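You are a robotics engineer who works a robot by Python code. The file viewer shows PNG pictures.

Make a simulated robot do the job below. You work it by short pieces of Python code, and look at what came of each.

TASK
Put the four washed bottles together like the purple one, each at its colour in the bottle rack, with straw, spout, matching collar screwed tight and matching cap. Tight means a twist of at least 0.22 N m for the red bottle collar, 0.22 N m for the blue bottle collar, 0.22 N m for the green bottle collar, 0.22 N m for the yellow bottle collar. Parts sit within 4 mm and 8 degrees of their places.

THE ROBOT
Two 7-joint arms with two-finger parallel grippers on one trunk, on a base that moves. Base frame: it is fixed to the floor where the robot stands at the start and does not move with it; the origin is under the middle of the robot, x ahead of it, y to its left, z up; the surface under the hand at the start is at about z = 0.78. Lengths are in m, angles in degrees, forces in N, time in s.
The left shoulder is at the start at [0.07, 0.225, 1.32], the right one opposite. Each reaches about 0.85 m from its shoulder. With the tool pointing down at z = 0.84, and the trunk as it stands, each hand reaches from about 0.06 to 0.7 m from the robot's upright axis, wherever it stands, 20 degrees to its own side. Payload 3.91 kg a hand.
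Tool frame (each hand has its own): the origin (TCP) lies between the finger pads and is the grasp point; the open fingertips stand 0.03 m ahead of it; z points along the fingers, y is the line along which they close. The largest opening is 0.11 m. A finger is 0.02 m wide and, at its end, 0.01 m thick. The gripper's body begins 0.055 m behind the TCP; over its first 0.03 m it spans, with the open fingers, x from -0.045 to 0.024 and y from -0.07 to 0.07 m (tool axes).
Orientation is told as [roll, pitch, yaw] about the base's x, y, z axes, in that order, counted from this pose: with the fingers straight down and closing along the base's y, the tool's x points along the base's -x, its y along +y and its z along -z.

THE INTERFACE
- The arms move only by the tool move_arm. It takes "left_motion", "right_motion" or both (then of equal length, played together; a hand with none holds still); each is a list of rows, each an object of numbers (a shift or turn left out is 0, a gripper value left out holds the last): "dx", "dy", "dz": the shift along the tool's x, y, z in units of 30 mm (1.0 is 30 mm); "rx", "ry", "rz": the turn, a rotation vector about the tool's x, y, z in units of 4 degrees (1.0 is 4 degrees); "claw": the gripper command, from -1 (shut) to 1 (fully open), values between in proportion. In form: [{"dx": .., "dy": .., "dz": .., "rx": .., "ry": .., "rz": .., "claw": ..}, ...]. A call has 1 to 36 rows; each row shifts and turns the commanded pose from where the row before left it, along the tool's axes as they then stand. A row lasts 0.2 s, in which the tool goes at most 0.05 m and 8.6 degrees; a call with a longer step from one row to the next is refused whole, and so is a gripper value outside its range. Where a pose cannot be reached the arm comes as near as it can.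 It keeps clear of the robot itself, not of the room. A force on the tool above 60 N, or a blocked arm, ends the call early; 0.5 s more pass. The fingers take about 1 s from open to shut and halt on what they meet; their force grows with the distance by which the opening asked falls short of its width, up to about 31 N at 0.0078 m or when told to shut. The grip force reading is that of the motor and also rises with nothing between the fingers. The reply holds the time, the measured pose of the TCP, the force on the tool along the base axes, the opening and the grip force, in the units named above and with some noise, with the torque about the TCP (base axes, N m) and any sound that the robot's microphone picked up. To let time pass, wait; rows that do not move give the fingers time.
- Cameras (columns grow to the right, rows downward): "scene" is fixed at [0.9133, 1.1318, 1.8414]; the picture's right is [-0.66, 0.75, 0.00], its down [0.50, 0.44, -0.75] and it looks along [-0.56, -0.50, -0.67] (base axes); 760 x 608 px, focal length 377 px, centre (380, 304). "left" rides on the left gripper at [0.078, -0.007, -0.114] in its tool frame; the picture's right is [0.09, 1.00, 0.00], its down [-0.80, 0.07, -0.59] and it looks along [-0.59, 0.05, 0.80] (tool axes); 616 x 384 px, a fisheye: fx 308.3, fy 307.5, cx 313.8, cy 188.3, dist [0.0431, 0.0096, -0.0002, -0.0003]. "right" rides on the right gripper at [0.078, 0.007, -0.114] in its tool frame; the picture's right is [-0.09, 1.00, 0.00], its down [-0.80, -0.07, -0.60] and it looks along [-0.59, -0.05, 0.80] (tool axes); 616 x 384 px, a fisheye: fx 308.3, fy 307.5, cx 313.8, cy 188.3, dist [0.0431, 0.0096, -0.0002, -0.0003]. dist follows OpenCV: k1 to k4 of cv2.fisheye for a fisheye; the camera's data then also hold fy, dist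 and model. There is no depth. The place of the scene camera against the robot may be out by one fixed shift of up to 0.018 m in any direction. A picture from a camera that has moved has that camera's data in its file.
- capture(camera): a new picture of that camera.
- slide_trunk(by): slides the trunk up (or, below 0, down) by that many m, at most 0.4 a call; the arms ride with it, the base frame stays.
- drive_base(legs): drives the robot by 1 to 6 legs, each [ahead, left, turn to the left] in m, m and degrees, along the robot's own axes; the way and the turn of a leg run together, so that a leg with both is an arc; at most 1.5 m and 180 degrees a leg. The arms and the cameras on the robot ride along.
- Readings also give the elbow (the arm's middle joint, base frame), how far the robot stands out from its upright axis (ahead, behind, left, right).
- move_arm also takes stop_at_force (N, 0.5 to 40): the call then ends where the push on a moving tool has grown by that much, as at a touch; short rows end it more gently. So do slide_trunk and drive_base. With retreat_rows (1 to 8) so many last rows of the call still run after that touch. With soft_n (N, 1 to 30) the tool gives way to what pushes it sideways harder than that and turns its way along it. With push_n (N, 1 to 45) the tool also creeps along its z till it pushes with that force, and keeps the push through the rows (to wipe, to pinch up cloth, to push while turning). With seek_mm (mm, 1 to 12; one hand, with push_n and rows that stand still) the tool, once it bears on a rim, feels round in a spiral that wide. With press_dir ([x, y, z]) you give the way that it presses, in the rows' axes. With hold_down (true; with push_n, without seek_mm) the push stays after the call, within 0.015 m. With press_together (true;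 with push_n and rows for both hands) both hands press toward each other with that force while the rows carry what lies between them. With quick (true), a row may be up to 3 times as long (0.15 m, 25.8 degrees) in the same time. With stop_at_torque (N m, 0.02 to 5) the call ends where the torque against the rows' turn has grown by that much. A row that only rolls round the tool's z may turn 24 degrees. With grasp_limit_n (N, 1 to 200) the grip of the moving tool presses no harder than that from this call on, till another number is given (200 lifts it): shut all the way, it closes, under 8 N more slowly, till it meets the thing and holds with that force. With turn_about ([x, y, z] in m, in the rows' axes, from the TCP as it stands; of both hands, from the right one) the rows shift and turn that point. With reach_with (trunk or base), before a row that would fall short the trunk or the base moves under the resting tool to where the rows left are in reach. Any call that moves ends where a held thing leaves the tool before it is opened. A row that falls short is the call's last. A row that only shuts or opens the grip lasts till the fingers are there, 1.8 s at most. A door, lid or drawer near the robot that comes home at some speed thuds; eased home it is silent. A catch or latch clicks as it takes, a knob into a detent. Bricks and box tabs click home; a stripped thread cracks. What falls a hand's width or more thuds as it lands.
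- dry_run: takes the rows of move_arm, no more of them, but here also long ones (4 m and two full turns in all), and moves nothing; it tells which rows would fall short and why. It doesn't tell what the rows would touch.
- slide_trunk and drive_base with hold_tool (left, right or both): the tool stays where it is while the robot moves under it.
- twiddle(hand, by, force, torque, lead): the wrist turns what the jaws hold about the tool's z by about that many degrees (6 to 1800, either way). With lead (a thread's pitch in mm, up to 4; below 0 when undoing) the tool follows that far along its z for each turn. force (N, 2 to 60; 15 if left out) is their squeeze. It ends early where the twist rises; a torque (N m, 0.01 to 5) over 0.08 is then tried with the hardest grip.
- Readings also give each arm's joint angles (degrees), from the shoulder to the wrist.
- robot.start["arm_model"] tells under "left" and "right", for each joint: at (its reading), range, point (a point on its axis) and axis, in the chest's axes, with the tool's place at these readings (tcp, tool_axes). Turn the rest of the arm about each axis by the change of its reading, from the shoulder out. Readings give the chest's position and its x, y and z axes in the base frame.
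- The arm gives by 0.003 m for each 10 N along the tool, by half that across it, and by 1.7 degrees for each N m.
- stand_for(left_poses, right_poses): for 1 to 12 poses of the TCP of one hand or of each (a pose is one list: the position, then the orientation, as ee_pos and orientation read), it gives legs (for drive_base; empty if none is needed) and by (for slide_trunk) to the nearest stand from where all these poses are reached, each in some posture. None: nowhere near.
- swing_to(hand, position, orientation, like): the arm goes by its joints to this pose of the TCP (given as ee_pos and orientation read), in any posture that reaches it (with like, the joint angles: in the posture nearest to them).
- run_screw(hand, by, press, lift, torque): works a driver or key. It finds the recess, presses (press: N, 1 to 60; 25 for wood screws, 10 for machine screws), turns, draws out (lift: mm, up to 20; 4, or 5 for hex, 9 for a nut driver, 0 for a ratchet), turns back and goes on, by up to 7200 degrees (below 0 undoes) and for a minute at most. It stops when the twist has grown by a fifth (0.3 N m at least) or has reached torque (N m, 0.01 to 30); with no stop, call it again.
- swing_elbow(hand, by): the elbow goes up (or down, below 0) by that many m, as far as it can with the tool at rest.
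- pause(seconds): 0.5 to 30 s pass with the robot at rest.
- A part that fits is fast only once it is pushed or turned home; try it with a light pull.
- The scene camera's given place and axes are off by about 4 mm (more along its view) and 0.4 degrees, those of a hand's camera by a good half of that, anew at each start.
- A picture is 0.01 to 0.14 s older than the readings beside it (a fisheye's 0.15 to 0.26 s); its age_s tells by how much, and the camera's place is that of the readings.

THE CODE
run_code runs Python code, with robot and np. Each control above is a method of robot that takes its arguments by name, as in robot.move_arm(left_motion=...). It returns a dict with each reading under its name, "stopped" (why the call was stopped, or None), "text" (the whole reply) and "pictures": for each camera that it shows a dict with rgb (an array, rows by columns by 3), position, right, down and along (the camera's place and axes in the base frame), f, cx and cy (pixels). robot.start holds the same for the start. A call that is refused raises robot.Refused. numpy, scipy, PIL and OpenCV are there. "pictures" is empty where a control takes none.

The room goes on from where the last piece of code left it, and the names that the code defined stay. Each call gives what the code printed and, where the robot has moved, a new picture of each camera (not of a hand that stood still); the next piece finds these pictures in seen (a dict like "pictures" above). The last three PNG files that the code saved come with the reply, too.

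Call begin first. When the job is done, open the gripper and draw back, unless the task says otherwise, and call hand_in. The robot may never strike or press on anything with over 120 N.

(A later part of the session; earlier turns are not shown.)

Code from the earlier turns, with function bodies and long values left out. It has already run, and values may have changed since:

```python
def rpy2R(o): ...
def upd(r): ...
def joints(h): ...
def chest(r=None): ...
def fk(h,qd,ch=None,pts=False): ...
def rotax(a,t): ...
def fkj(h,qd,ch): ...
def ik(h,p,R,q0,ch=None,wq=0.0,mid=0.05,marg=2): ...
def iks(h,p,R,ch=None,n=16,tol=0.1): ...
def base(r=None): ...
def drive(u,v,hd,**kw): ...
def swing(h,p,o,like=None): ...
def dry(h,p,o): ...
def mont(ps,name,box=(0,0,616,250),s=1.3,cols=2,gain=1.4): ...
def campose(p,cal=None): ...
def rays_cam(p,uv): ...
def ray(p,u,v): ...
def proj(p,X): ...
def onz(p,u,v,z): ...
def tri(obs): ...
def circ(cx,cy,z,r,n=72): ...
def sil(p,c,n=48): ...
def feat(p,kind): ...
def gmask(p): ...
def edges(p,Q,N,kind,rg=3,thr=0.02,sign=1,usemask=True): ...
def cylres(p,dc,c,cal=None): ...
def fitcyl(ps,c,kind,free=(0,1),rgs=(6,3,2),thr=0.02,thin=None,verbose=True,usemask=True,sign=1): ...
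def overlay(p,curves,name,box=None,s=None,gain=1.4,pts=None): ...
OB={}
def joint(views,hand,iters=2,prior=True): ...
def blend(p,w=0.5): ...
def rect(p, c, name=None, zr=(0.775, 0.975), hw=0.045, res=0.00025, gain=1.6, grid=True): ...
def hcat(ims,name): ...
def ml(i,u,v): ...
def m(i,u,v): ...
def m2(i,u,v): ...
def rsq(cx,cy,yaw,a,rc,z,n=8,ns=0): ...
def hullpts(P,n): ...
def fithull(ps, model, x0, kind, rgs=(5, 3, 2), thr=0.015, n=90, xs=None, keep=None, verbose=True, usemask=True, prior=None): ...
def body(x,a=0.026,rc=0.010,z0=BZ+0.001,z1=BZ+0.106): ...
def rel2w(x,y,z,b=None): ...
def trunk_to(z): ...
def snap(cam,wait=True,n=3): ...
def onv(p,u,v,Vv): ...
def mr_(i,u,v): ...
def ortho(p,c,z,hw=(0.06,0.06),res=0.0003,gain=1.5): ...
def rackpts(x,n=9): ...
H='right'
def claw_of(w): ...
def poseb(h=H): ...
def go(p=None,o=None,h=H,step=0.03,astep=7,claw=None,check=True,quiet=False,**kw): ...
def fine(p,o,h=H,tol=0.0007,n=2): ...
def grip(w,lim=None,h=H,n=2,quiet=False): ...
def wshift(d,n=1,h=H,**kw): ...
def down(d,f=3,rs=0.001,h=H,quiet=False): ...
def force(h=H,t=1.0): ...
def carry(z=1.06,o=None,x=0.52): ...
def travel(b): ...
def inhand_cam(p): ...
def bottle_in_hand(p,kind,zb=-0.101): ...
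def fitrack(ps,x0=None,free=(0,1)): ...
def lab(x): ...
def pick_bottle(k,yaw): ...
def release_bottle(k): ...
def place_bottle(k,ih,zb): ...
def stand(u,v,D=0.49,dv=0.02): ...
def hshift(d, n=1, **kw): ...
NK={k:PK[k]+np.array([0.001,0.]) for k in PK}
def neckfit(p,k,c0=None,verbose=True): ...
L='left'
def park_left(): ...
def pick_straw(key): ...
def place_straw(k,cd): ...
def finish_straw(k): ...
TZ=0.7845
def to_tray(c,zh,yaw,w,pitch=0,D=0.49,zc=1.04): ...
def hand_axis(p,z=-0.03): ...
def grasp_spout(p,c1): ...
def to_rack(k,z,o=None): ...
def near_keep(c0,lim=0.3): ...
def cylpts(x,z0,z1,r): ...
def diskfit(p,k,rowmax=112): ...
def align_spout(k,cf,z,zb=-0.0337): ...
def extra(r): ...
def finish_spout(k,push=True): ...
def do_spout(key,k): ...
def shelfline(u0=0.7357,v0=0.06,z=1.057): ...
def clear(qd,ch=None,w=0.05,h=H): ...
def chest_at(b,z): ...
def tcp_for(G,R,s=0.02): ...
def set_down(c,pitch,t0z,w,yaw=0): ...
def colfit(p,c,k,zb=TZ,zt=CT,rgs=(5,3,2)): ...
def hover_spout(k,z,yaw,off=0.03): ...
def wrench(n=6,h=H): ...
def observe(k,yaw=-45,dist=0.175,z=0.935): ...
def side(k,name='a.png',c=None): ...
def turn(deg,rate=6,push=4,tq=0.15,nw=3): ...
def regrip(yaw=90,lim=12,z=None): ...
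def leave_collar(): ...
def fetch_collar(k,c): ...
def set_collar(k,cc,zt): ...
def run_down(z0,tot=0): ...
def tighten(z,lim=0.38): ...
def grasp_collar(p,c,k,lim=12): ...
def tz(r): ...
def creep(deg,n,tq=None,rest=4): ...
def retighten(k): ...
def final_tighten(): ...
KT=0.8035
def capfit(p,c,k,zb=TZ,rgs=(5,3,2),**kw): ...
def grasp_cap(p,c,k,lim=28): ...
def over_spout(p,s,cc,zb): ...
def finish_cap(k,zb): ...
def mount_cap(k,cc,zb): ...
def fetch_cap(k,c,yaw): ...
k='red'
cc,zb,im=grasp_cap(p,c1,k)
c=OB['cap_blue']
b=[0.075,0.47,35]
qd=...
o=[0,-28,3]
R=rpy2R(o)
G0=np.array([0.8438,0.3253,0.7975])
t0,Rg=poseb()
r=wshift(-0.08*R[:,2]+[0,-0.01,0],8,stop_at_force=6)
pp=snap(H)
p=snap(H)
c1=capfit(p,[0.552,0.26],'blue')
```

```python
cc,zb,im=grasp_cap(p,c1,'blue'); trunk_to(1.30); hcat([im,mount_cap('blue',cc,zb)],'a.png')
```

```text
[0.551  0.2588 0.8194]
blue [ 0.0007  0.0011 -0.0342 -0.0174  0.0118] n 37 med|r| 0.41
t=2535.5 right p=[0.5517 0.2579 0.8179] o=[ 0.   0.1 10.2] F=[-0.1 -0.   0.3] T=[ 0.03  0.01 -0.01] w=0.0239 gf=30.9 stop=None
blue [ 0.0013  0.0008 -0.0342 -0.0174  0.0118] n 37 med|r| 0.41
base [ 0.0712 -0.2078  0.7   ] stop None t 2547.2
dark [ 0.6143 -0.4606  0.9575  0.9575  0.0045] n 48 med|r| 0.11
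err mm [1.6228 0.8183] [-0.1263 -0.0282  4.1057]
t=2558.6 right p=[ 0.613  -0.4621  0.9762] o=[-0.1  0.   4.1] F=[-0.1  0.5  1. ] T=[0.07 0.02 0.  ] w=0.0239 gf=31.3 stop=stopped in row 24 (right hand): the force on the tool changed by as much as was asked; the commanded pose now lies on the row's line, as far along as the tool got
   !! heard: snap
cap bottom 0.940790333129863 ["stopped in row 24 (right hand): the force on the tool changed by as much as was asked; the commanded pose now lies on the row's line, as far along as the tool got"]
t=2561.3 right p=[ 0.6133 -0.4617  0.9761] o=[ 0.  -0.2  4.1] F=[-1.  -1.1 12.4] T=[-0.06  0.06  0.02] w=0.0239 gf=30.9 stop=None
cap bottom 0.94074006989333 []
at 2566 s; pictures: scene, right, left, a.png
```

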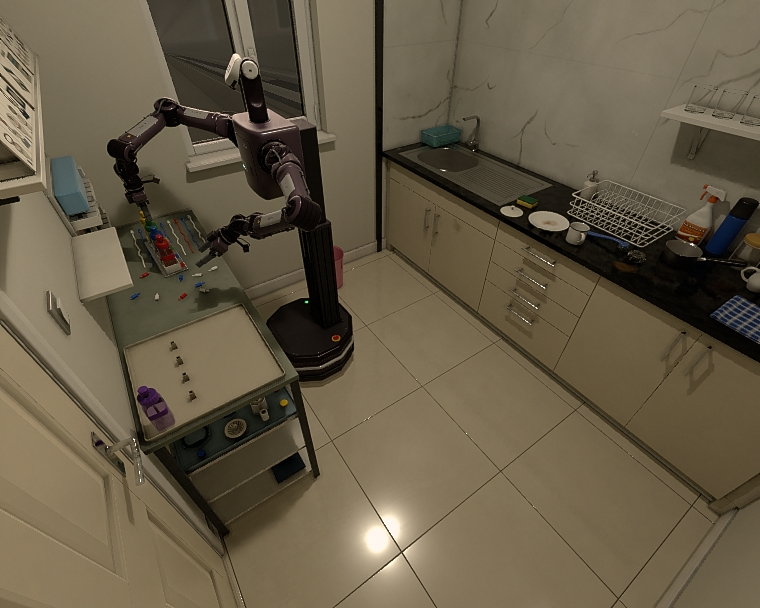

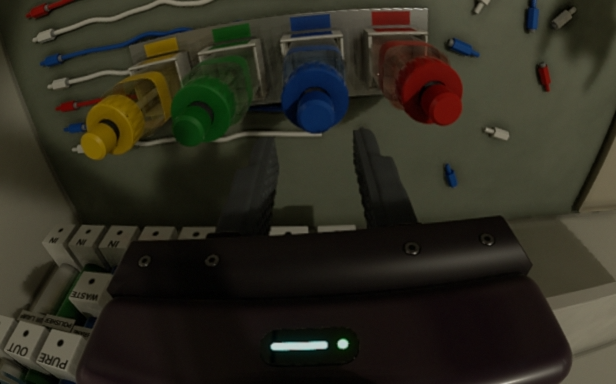

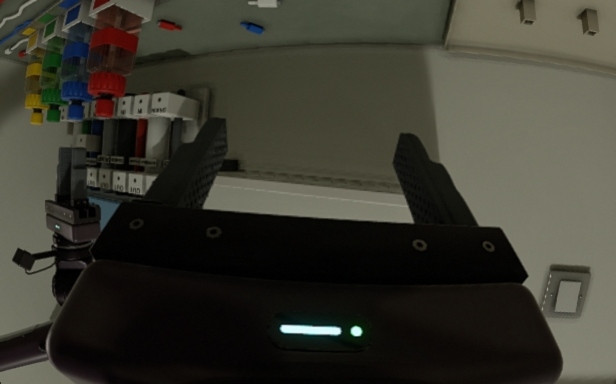

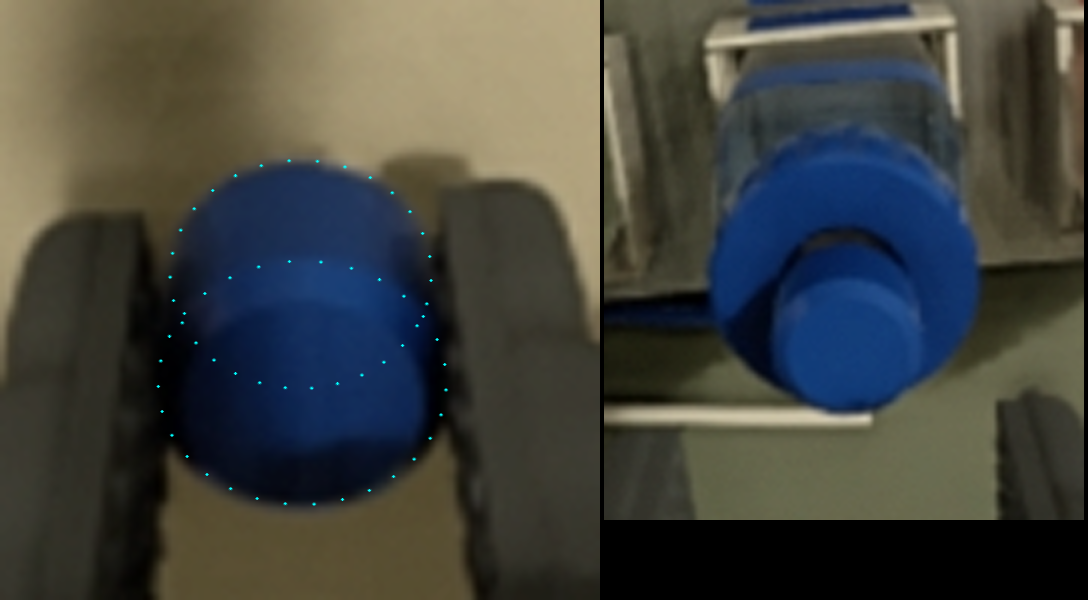

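```python
import inspect
print(base())
from PIL import Image
im=Image.fromarray(seen['left']['rgb']).crop((0,0,200,140)).rotate(180).resize((1200,840),Image.LANCZOS); im.save('b.png')
```

```text
[ 0.0713 -0.2079  0.7   ]
at 2566 s; pictures: b.png
```

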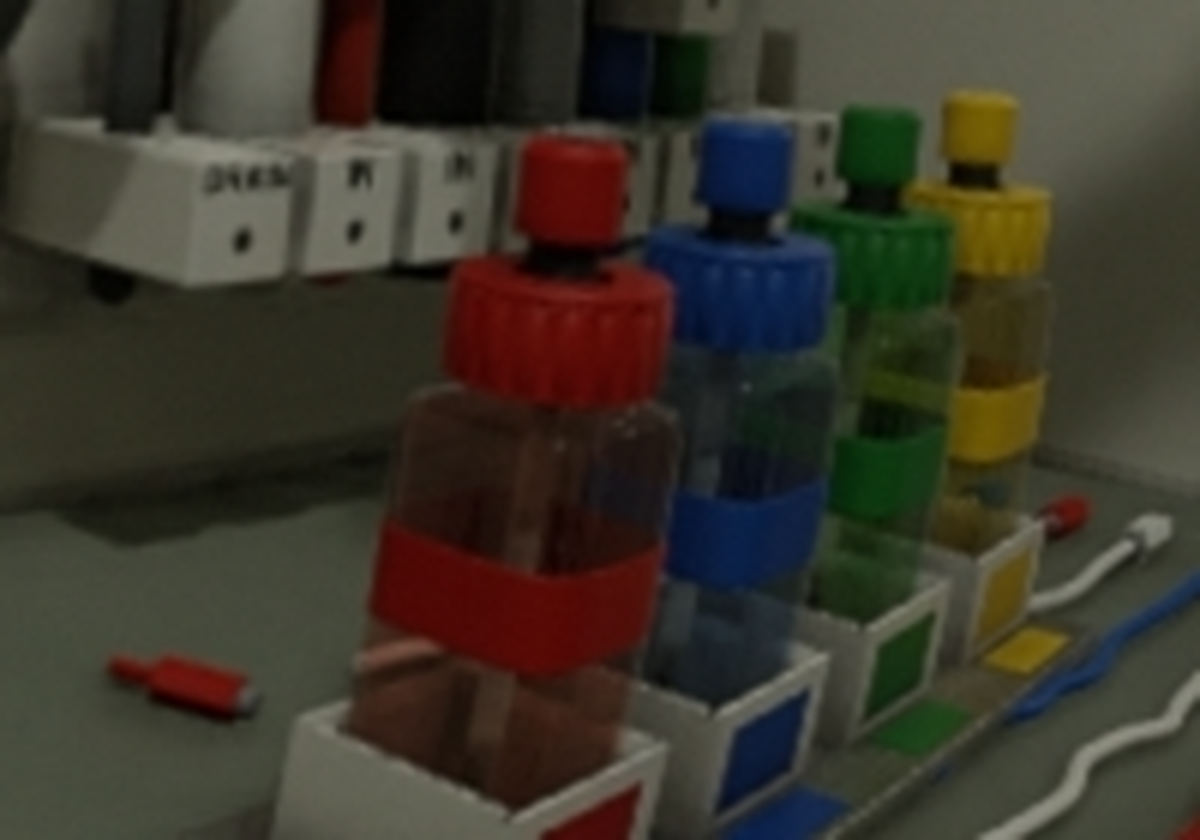

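```python
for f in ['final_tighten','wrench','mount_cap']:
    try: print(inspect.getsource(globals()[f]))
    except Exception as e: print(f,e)
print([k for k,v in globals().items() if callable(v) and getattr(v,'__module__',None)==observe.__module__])
print(poseb(H)[0],poseb(L)[0])
observe('blue'); imb=side('blue',None)
hcat([imb],'a.png')
```

```text
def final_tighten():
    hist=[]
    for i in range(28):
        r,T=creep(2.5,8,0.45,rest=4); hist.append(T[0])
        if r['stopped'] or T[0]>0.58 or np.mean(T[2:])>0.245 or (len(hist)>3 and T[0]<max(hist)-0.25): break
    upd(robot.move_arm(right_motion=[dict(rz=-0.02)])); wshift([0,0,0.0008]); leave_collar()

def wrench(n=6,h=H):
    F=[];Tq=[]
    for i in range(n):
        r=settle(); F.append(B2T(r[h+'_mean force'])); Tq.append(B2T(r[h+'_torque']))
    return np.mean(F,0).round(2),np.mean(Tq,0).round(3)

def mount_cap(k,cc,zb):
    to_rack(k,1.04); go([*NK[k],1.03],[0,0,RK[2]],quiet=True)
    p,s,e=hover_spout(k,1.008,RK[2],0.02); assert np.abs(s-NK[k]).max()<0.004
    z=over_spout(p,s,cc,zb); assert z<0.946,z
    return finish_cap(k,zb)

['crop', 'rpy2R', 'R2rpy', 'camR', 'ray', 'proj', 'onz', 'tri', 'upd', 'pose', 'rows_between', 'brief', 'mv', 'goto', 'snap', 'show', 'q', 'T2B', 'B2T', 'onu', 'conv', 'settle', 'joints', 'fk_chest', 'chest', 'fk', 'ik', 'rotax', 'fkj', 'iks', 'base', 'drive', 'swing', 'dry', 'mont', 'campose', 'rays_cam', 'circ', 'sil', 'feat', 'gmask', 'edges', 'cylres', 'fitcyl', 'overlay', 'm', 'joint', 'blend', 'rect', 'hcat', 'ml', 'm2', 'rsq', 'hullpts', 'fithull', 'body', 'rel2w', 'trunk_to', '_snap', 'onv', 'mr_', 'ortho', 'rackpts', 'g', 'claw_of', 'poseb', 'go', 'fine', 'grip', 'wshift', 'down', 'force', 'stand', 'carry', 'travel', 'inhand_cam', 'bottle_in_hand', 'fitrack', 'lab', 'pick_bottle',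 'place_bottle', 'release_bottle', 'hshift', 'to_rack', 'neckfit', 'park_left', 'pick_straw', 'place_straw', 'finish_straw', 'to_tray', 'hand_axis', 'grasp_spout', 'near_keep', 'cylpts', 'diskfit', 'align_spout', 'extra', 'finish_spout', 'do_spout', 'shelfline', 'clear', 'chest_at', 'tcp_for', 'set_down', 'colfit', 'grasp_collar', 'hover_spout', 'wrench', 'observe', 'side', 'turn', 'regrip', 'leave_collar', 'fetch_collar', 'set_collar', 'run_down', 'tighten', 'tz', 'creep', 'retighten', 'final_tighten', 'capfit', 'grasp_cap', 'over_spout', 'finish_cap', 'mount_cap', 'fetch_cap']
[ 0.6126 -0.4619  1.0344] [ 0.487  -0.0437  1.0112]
at 2574 s; pictures: scene, left, a.png
```

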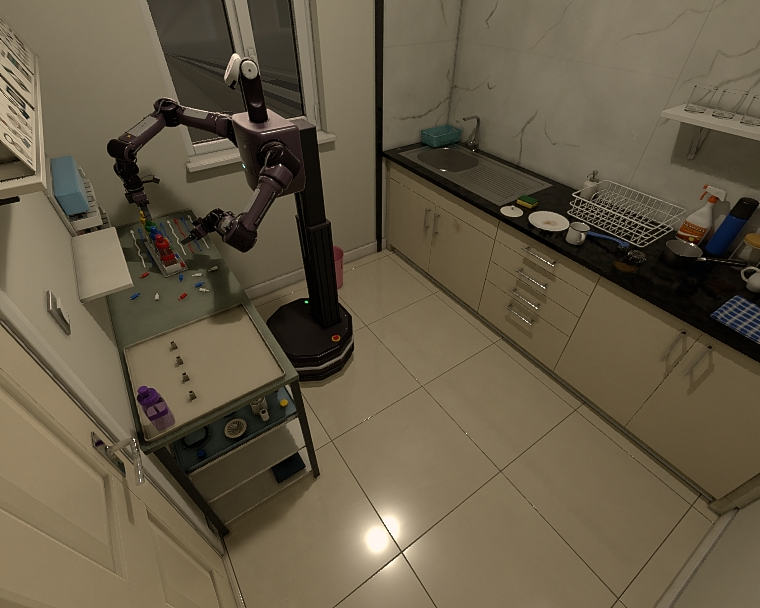

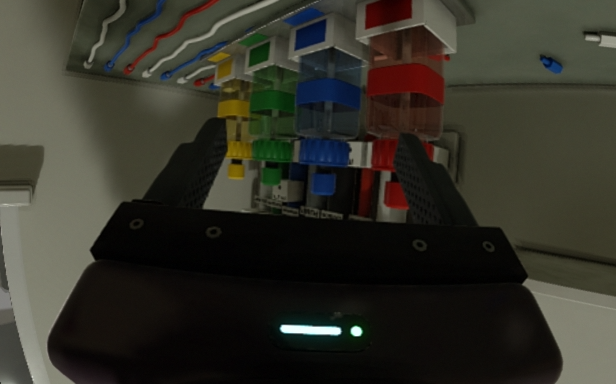

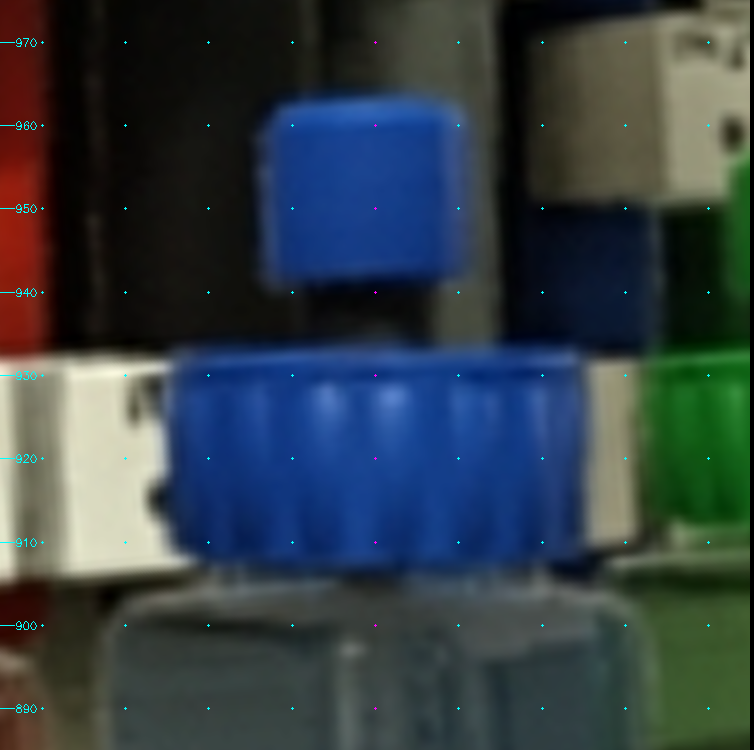

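```python
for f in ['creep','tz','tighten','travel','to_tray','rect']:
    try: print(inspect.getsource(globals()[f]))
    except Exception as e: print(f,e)
ims={'blue':imb}
pl=snap(L,n=5)
for k in ['red','green','yellow']:
    ims[k]=rect(pl,NK[k],zr=(0.885,0.975),hw=0.045,res=0.00012,gain=2.0)
import cv2
def small(a,s=0.6):
    a=np.asarray(a); return cv2.resize(a,None,fx=s,fy=s,interpolation=cv2.INTER_AREA)
print(type(imb))
big=np.concatenate([small(ims[k]) for k in ['red','blue','green','yellow']],1); Image.fromarray(big).save('a.png')
```

```text
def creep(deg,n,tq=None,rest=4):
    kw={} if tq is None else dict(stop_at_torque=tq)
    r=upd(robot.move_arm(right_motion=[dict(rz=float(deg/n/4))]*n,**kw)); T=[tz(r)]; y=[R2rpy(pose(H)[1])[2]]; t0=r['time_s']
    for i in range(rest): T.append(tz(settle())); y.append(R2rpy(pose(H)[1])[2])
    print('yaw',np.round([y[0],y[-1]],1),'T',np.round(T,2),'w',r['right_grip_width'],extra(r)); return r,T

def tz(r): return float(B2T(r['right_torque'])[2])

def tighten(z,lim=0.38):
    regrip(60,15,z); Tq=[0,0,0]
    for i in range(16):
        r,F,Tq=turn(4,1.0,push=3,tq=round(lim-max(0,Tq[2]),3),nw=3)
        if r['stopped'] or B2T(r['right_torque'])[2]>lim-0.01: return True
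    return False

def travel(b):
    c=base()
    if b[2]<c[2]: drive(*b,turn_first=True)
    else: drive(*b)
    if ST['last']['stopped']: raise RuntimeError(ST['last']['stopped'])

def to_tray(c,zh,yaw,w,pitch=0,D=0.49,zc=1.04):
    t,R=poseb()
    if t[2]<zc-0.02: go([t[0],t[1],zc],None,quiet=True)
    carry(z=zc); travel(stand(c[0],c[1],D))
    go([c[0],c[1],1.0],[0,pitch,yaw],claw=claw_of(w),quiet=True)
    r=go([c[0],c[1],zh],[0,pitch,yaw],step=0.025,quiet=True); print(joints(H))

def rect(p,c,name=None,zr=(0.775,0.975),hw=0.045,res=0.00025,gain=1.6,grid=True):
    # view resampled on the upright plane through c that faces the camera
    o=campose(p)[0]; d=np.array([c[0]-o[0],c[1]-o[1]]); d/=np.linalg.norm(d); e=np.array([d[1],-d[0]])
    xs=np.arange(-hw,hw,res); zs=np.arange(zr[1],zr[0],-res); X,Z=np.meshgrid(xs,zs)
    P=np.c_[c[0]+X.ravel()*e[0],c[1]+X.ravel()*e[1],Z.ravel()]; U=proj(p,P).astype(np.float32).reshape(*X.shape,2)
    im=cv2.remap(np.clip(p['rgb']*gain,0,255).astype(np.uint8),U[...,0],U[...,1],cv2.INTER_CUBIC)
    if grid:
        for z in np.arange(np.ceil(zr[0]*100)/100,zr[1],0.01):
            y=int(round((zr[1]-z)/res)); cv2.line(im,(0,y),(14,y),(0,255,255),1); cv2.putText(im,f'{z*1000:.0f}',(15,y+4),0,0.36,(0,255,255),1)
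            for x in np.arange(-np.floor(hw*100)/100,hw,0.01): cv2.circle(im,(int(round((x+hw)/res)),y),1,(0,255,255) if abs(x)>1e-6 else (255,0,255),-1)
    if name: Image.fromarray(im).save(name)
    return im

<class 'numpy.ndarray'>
at 2574 s; pictures: scene, a.png
```

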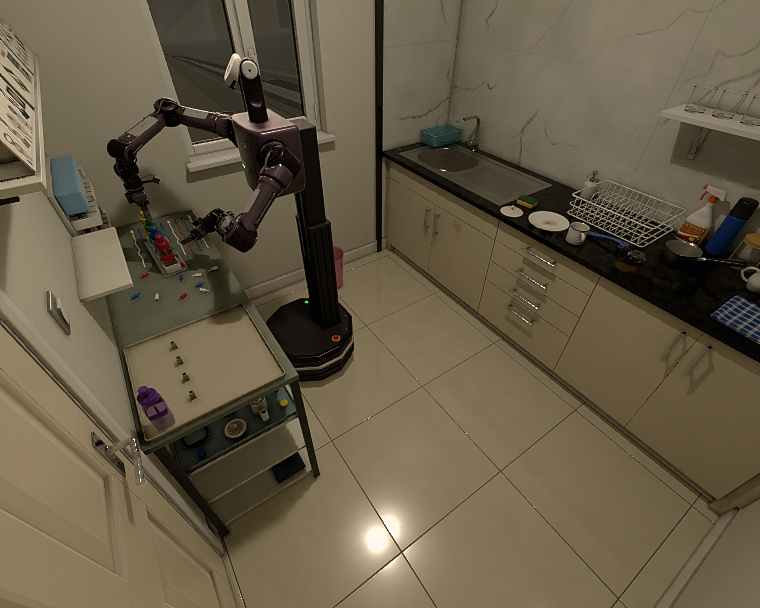

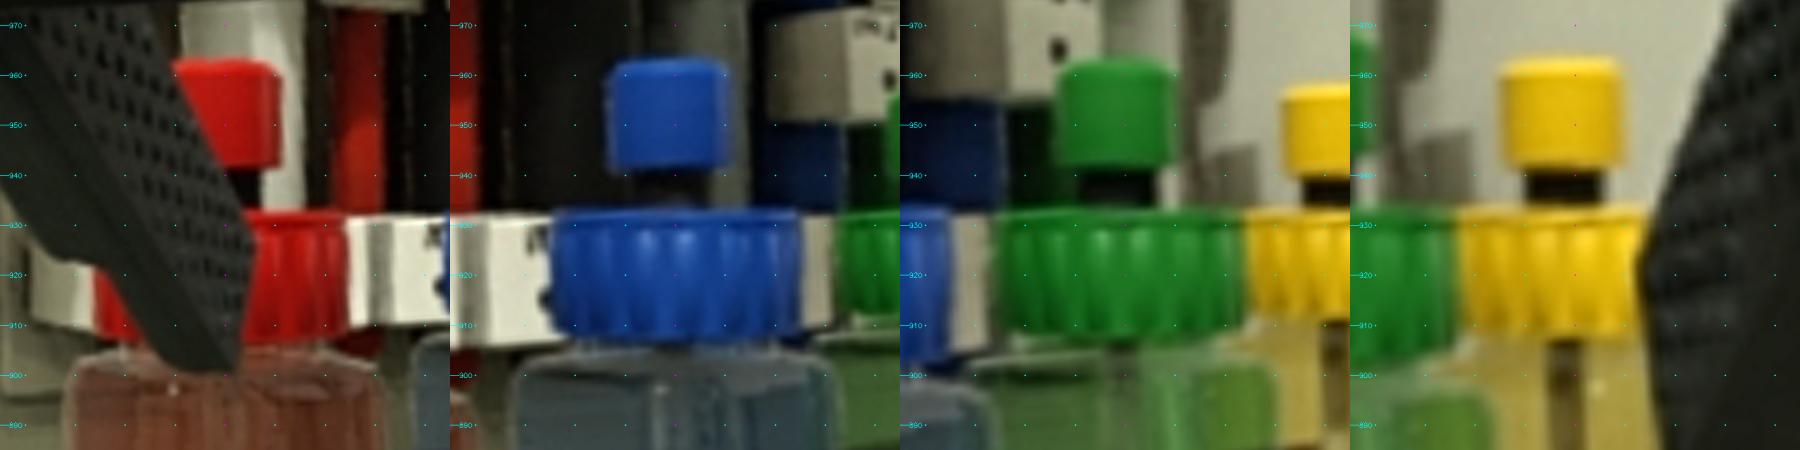

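```python
park_left(); carry(z=1.06); travel((-0.02,0.30,0))
print(base(),poseb(L)[0],poseb(H)[0])
PU=np.array([0.80,0.442])
go([0.56,0.45,0.99],[0,-58,-6],h=L,quiet=True)
go([0.60,0.442,0.94],[0,-58,-6],h=L,step=0.02,quiet=True)
print(joints(L))
pl=snap(L,n=5)
imp=rect(pl,PU,zr=(0.885,0.975),hw=0.045,res=0.00012,gain=2.0)
hcat([imp,imb],'a.png')
```

```text
left [60.5, 77.4, -110.9, 139.1, 23.2, -42.2, 62.6]
base [-0.0227  0.3028  1.1   ] stop None t 2584.9
[-0.0227  0.3028  1.1   ] [0.3944 0.4657 1.0114] [0.5027 0.0675 1.0591]
[62.6, 44.0, -98.0, 96.0, 2.1, -45.9, 90.4]
at 2591 s; pictures: scene, right, left, a.png
```

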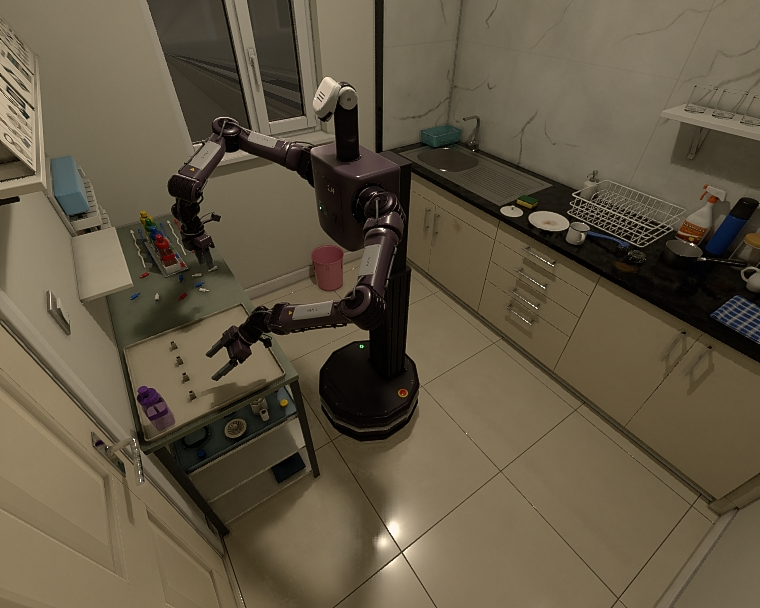

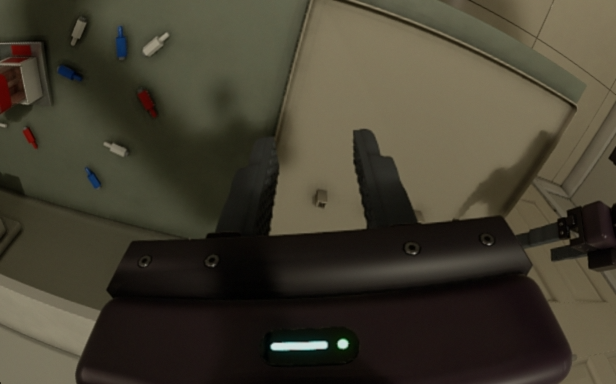

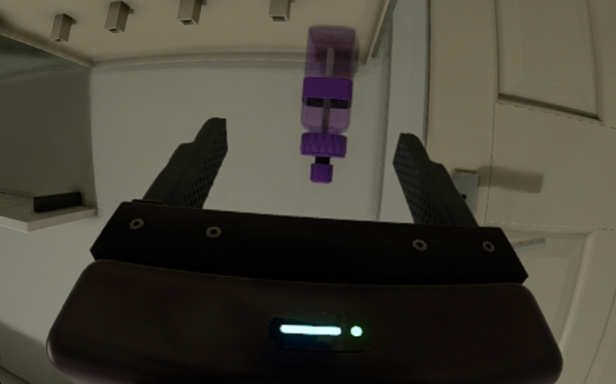

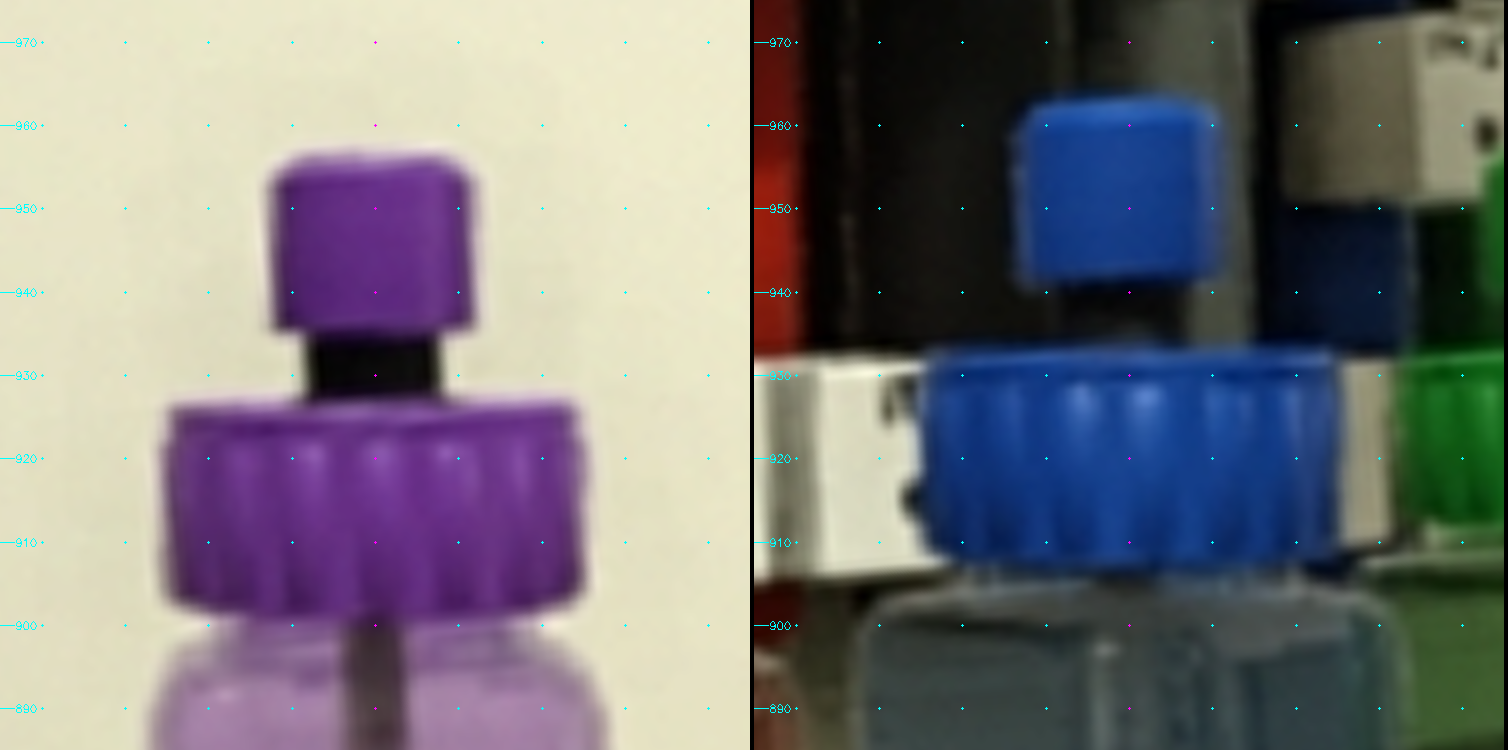

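```python
park_left(); grip(0.11); grip(0.11,h=L)
drive(-0.12,base()[1],0)
print(base())
s=robot.capture(camera='scene')['pictures']['scene']['rgb']; s0=robot.start['pictures']['scene']['rgb']
f=lambda a: np.asarray(Image.fromarray(a).crop((100,190,320,460)).resize((880,1080),Image.LANCZOS))
Image.fromarray(np.concatenate([f(s0),f(s)],1)).save('a.png')
```

```text
left [58.3, 79.0, -108.7, 139.4, 23.0, -40.8, 62.2]
t=2598.4 right p=[0.5011 0.066  1.0574] o=[ 0.2  0.3 21.1] F=[-0.1  0.8  0.7] T=[-0.03 -0.01 -0.03] w=0.11 gf=0.1 stop=None
t=2599.6 left p=[0.3944 0.4718 1.0147] o=[ -0.2 -58.2 -18.8] F=[-0.1  0.5 -0.2] T=[-0.02 -0.   -0.01] w=0.1095 gf=0.0 stop=None
base [-0.122   0.2998  0.1   ] stop None t 2601.7
[-0.122   0.2998  0.1   ]
at 2602 s; pictures: scene, right, left, a.png
```

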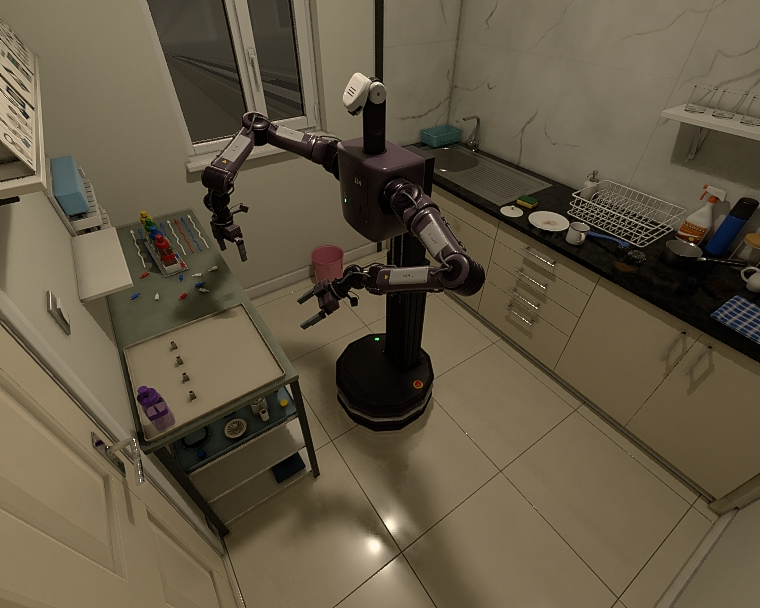

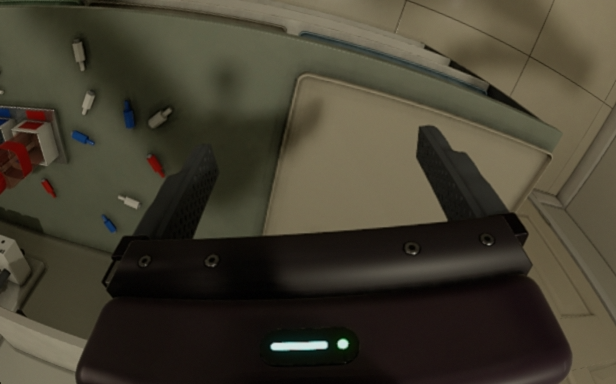

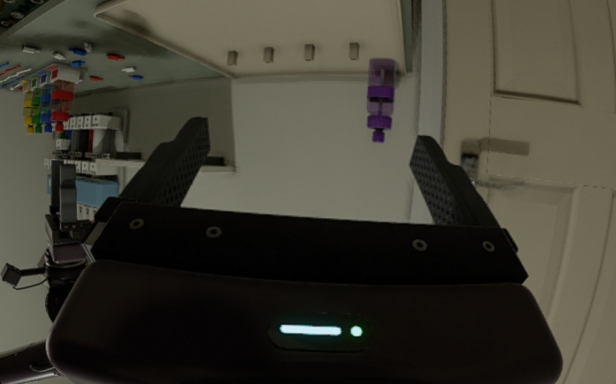

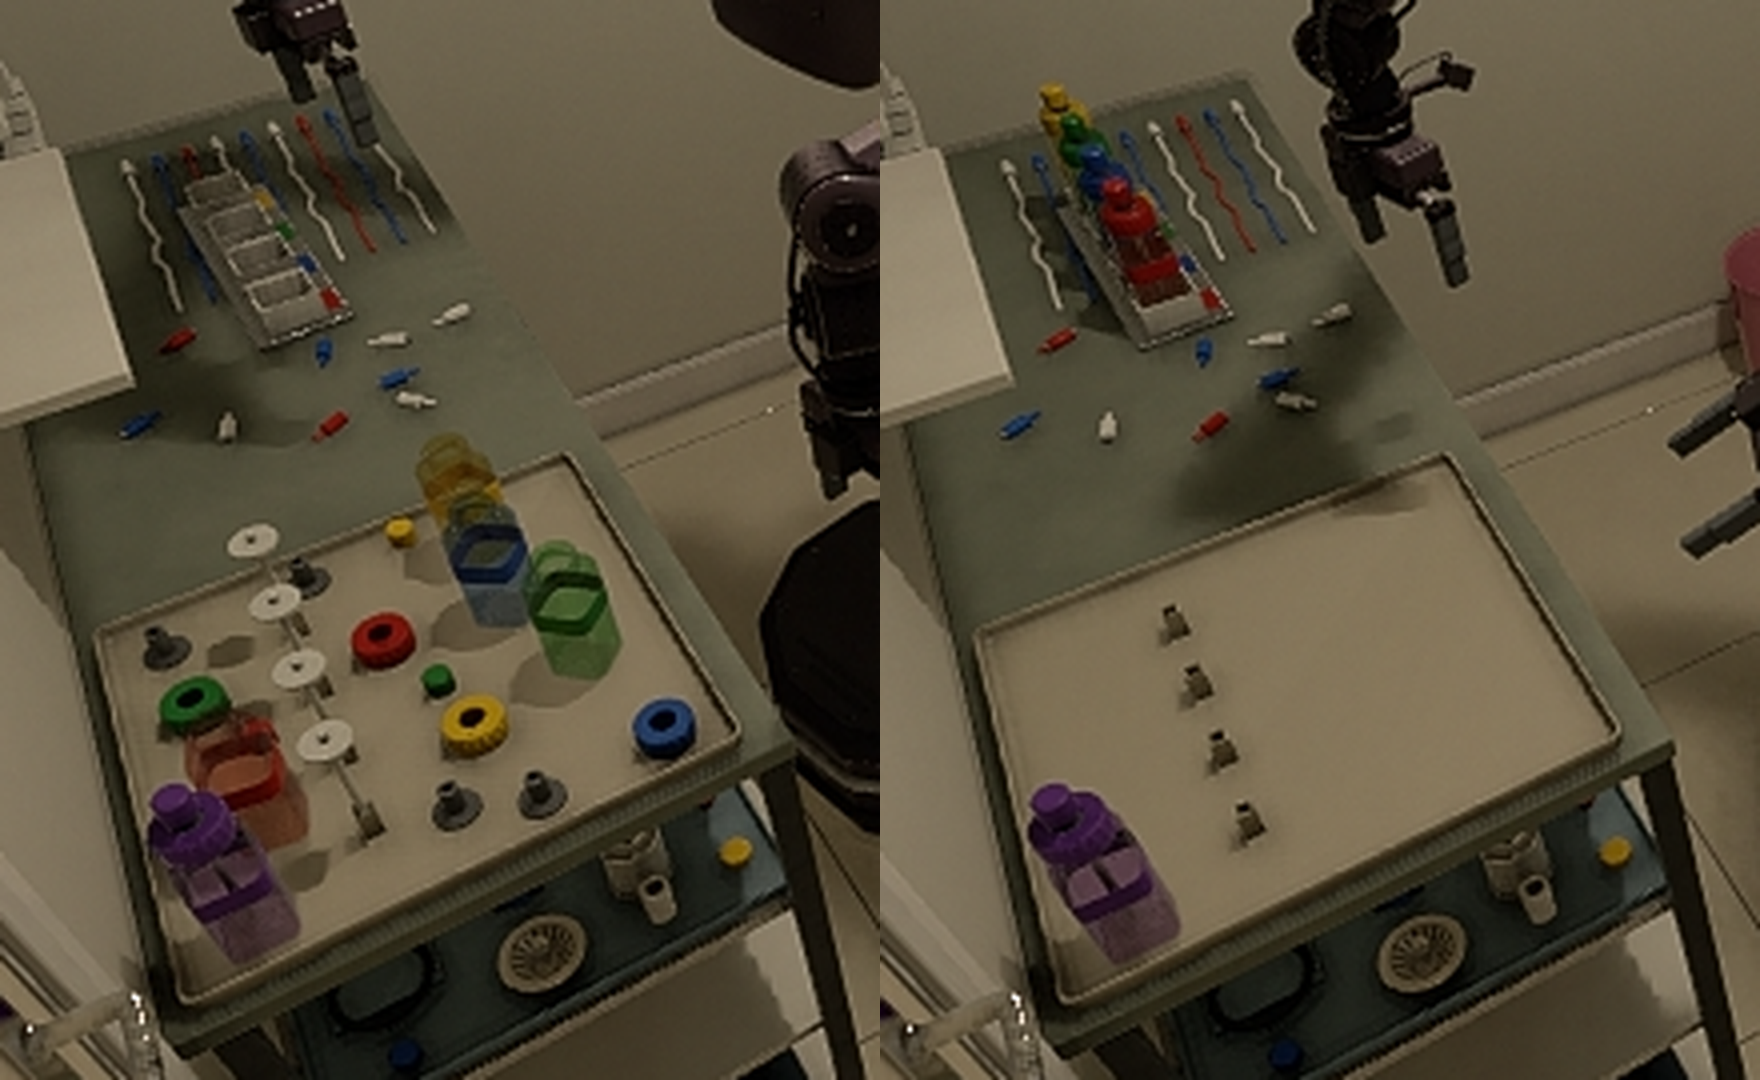

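Request:
hand_in()

```text
Handed in.
```

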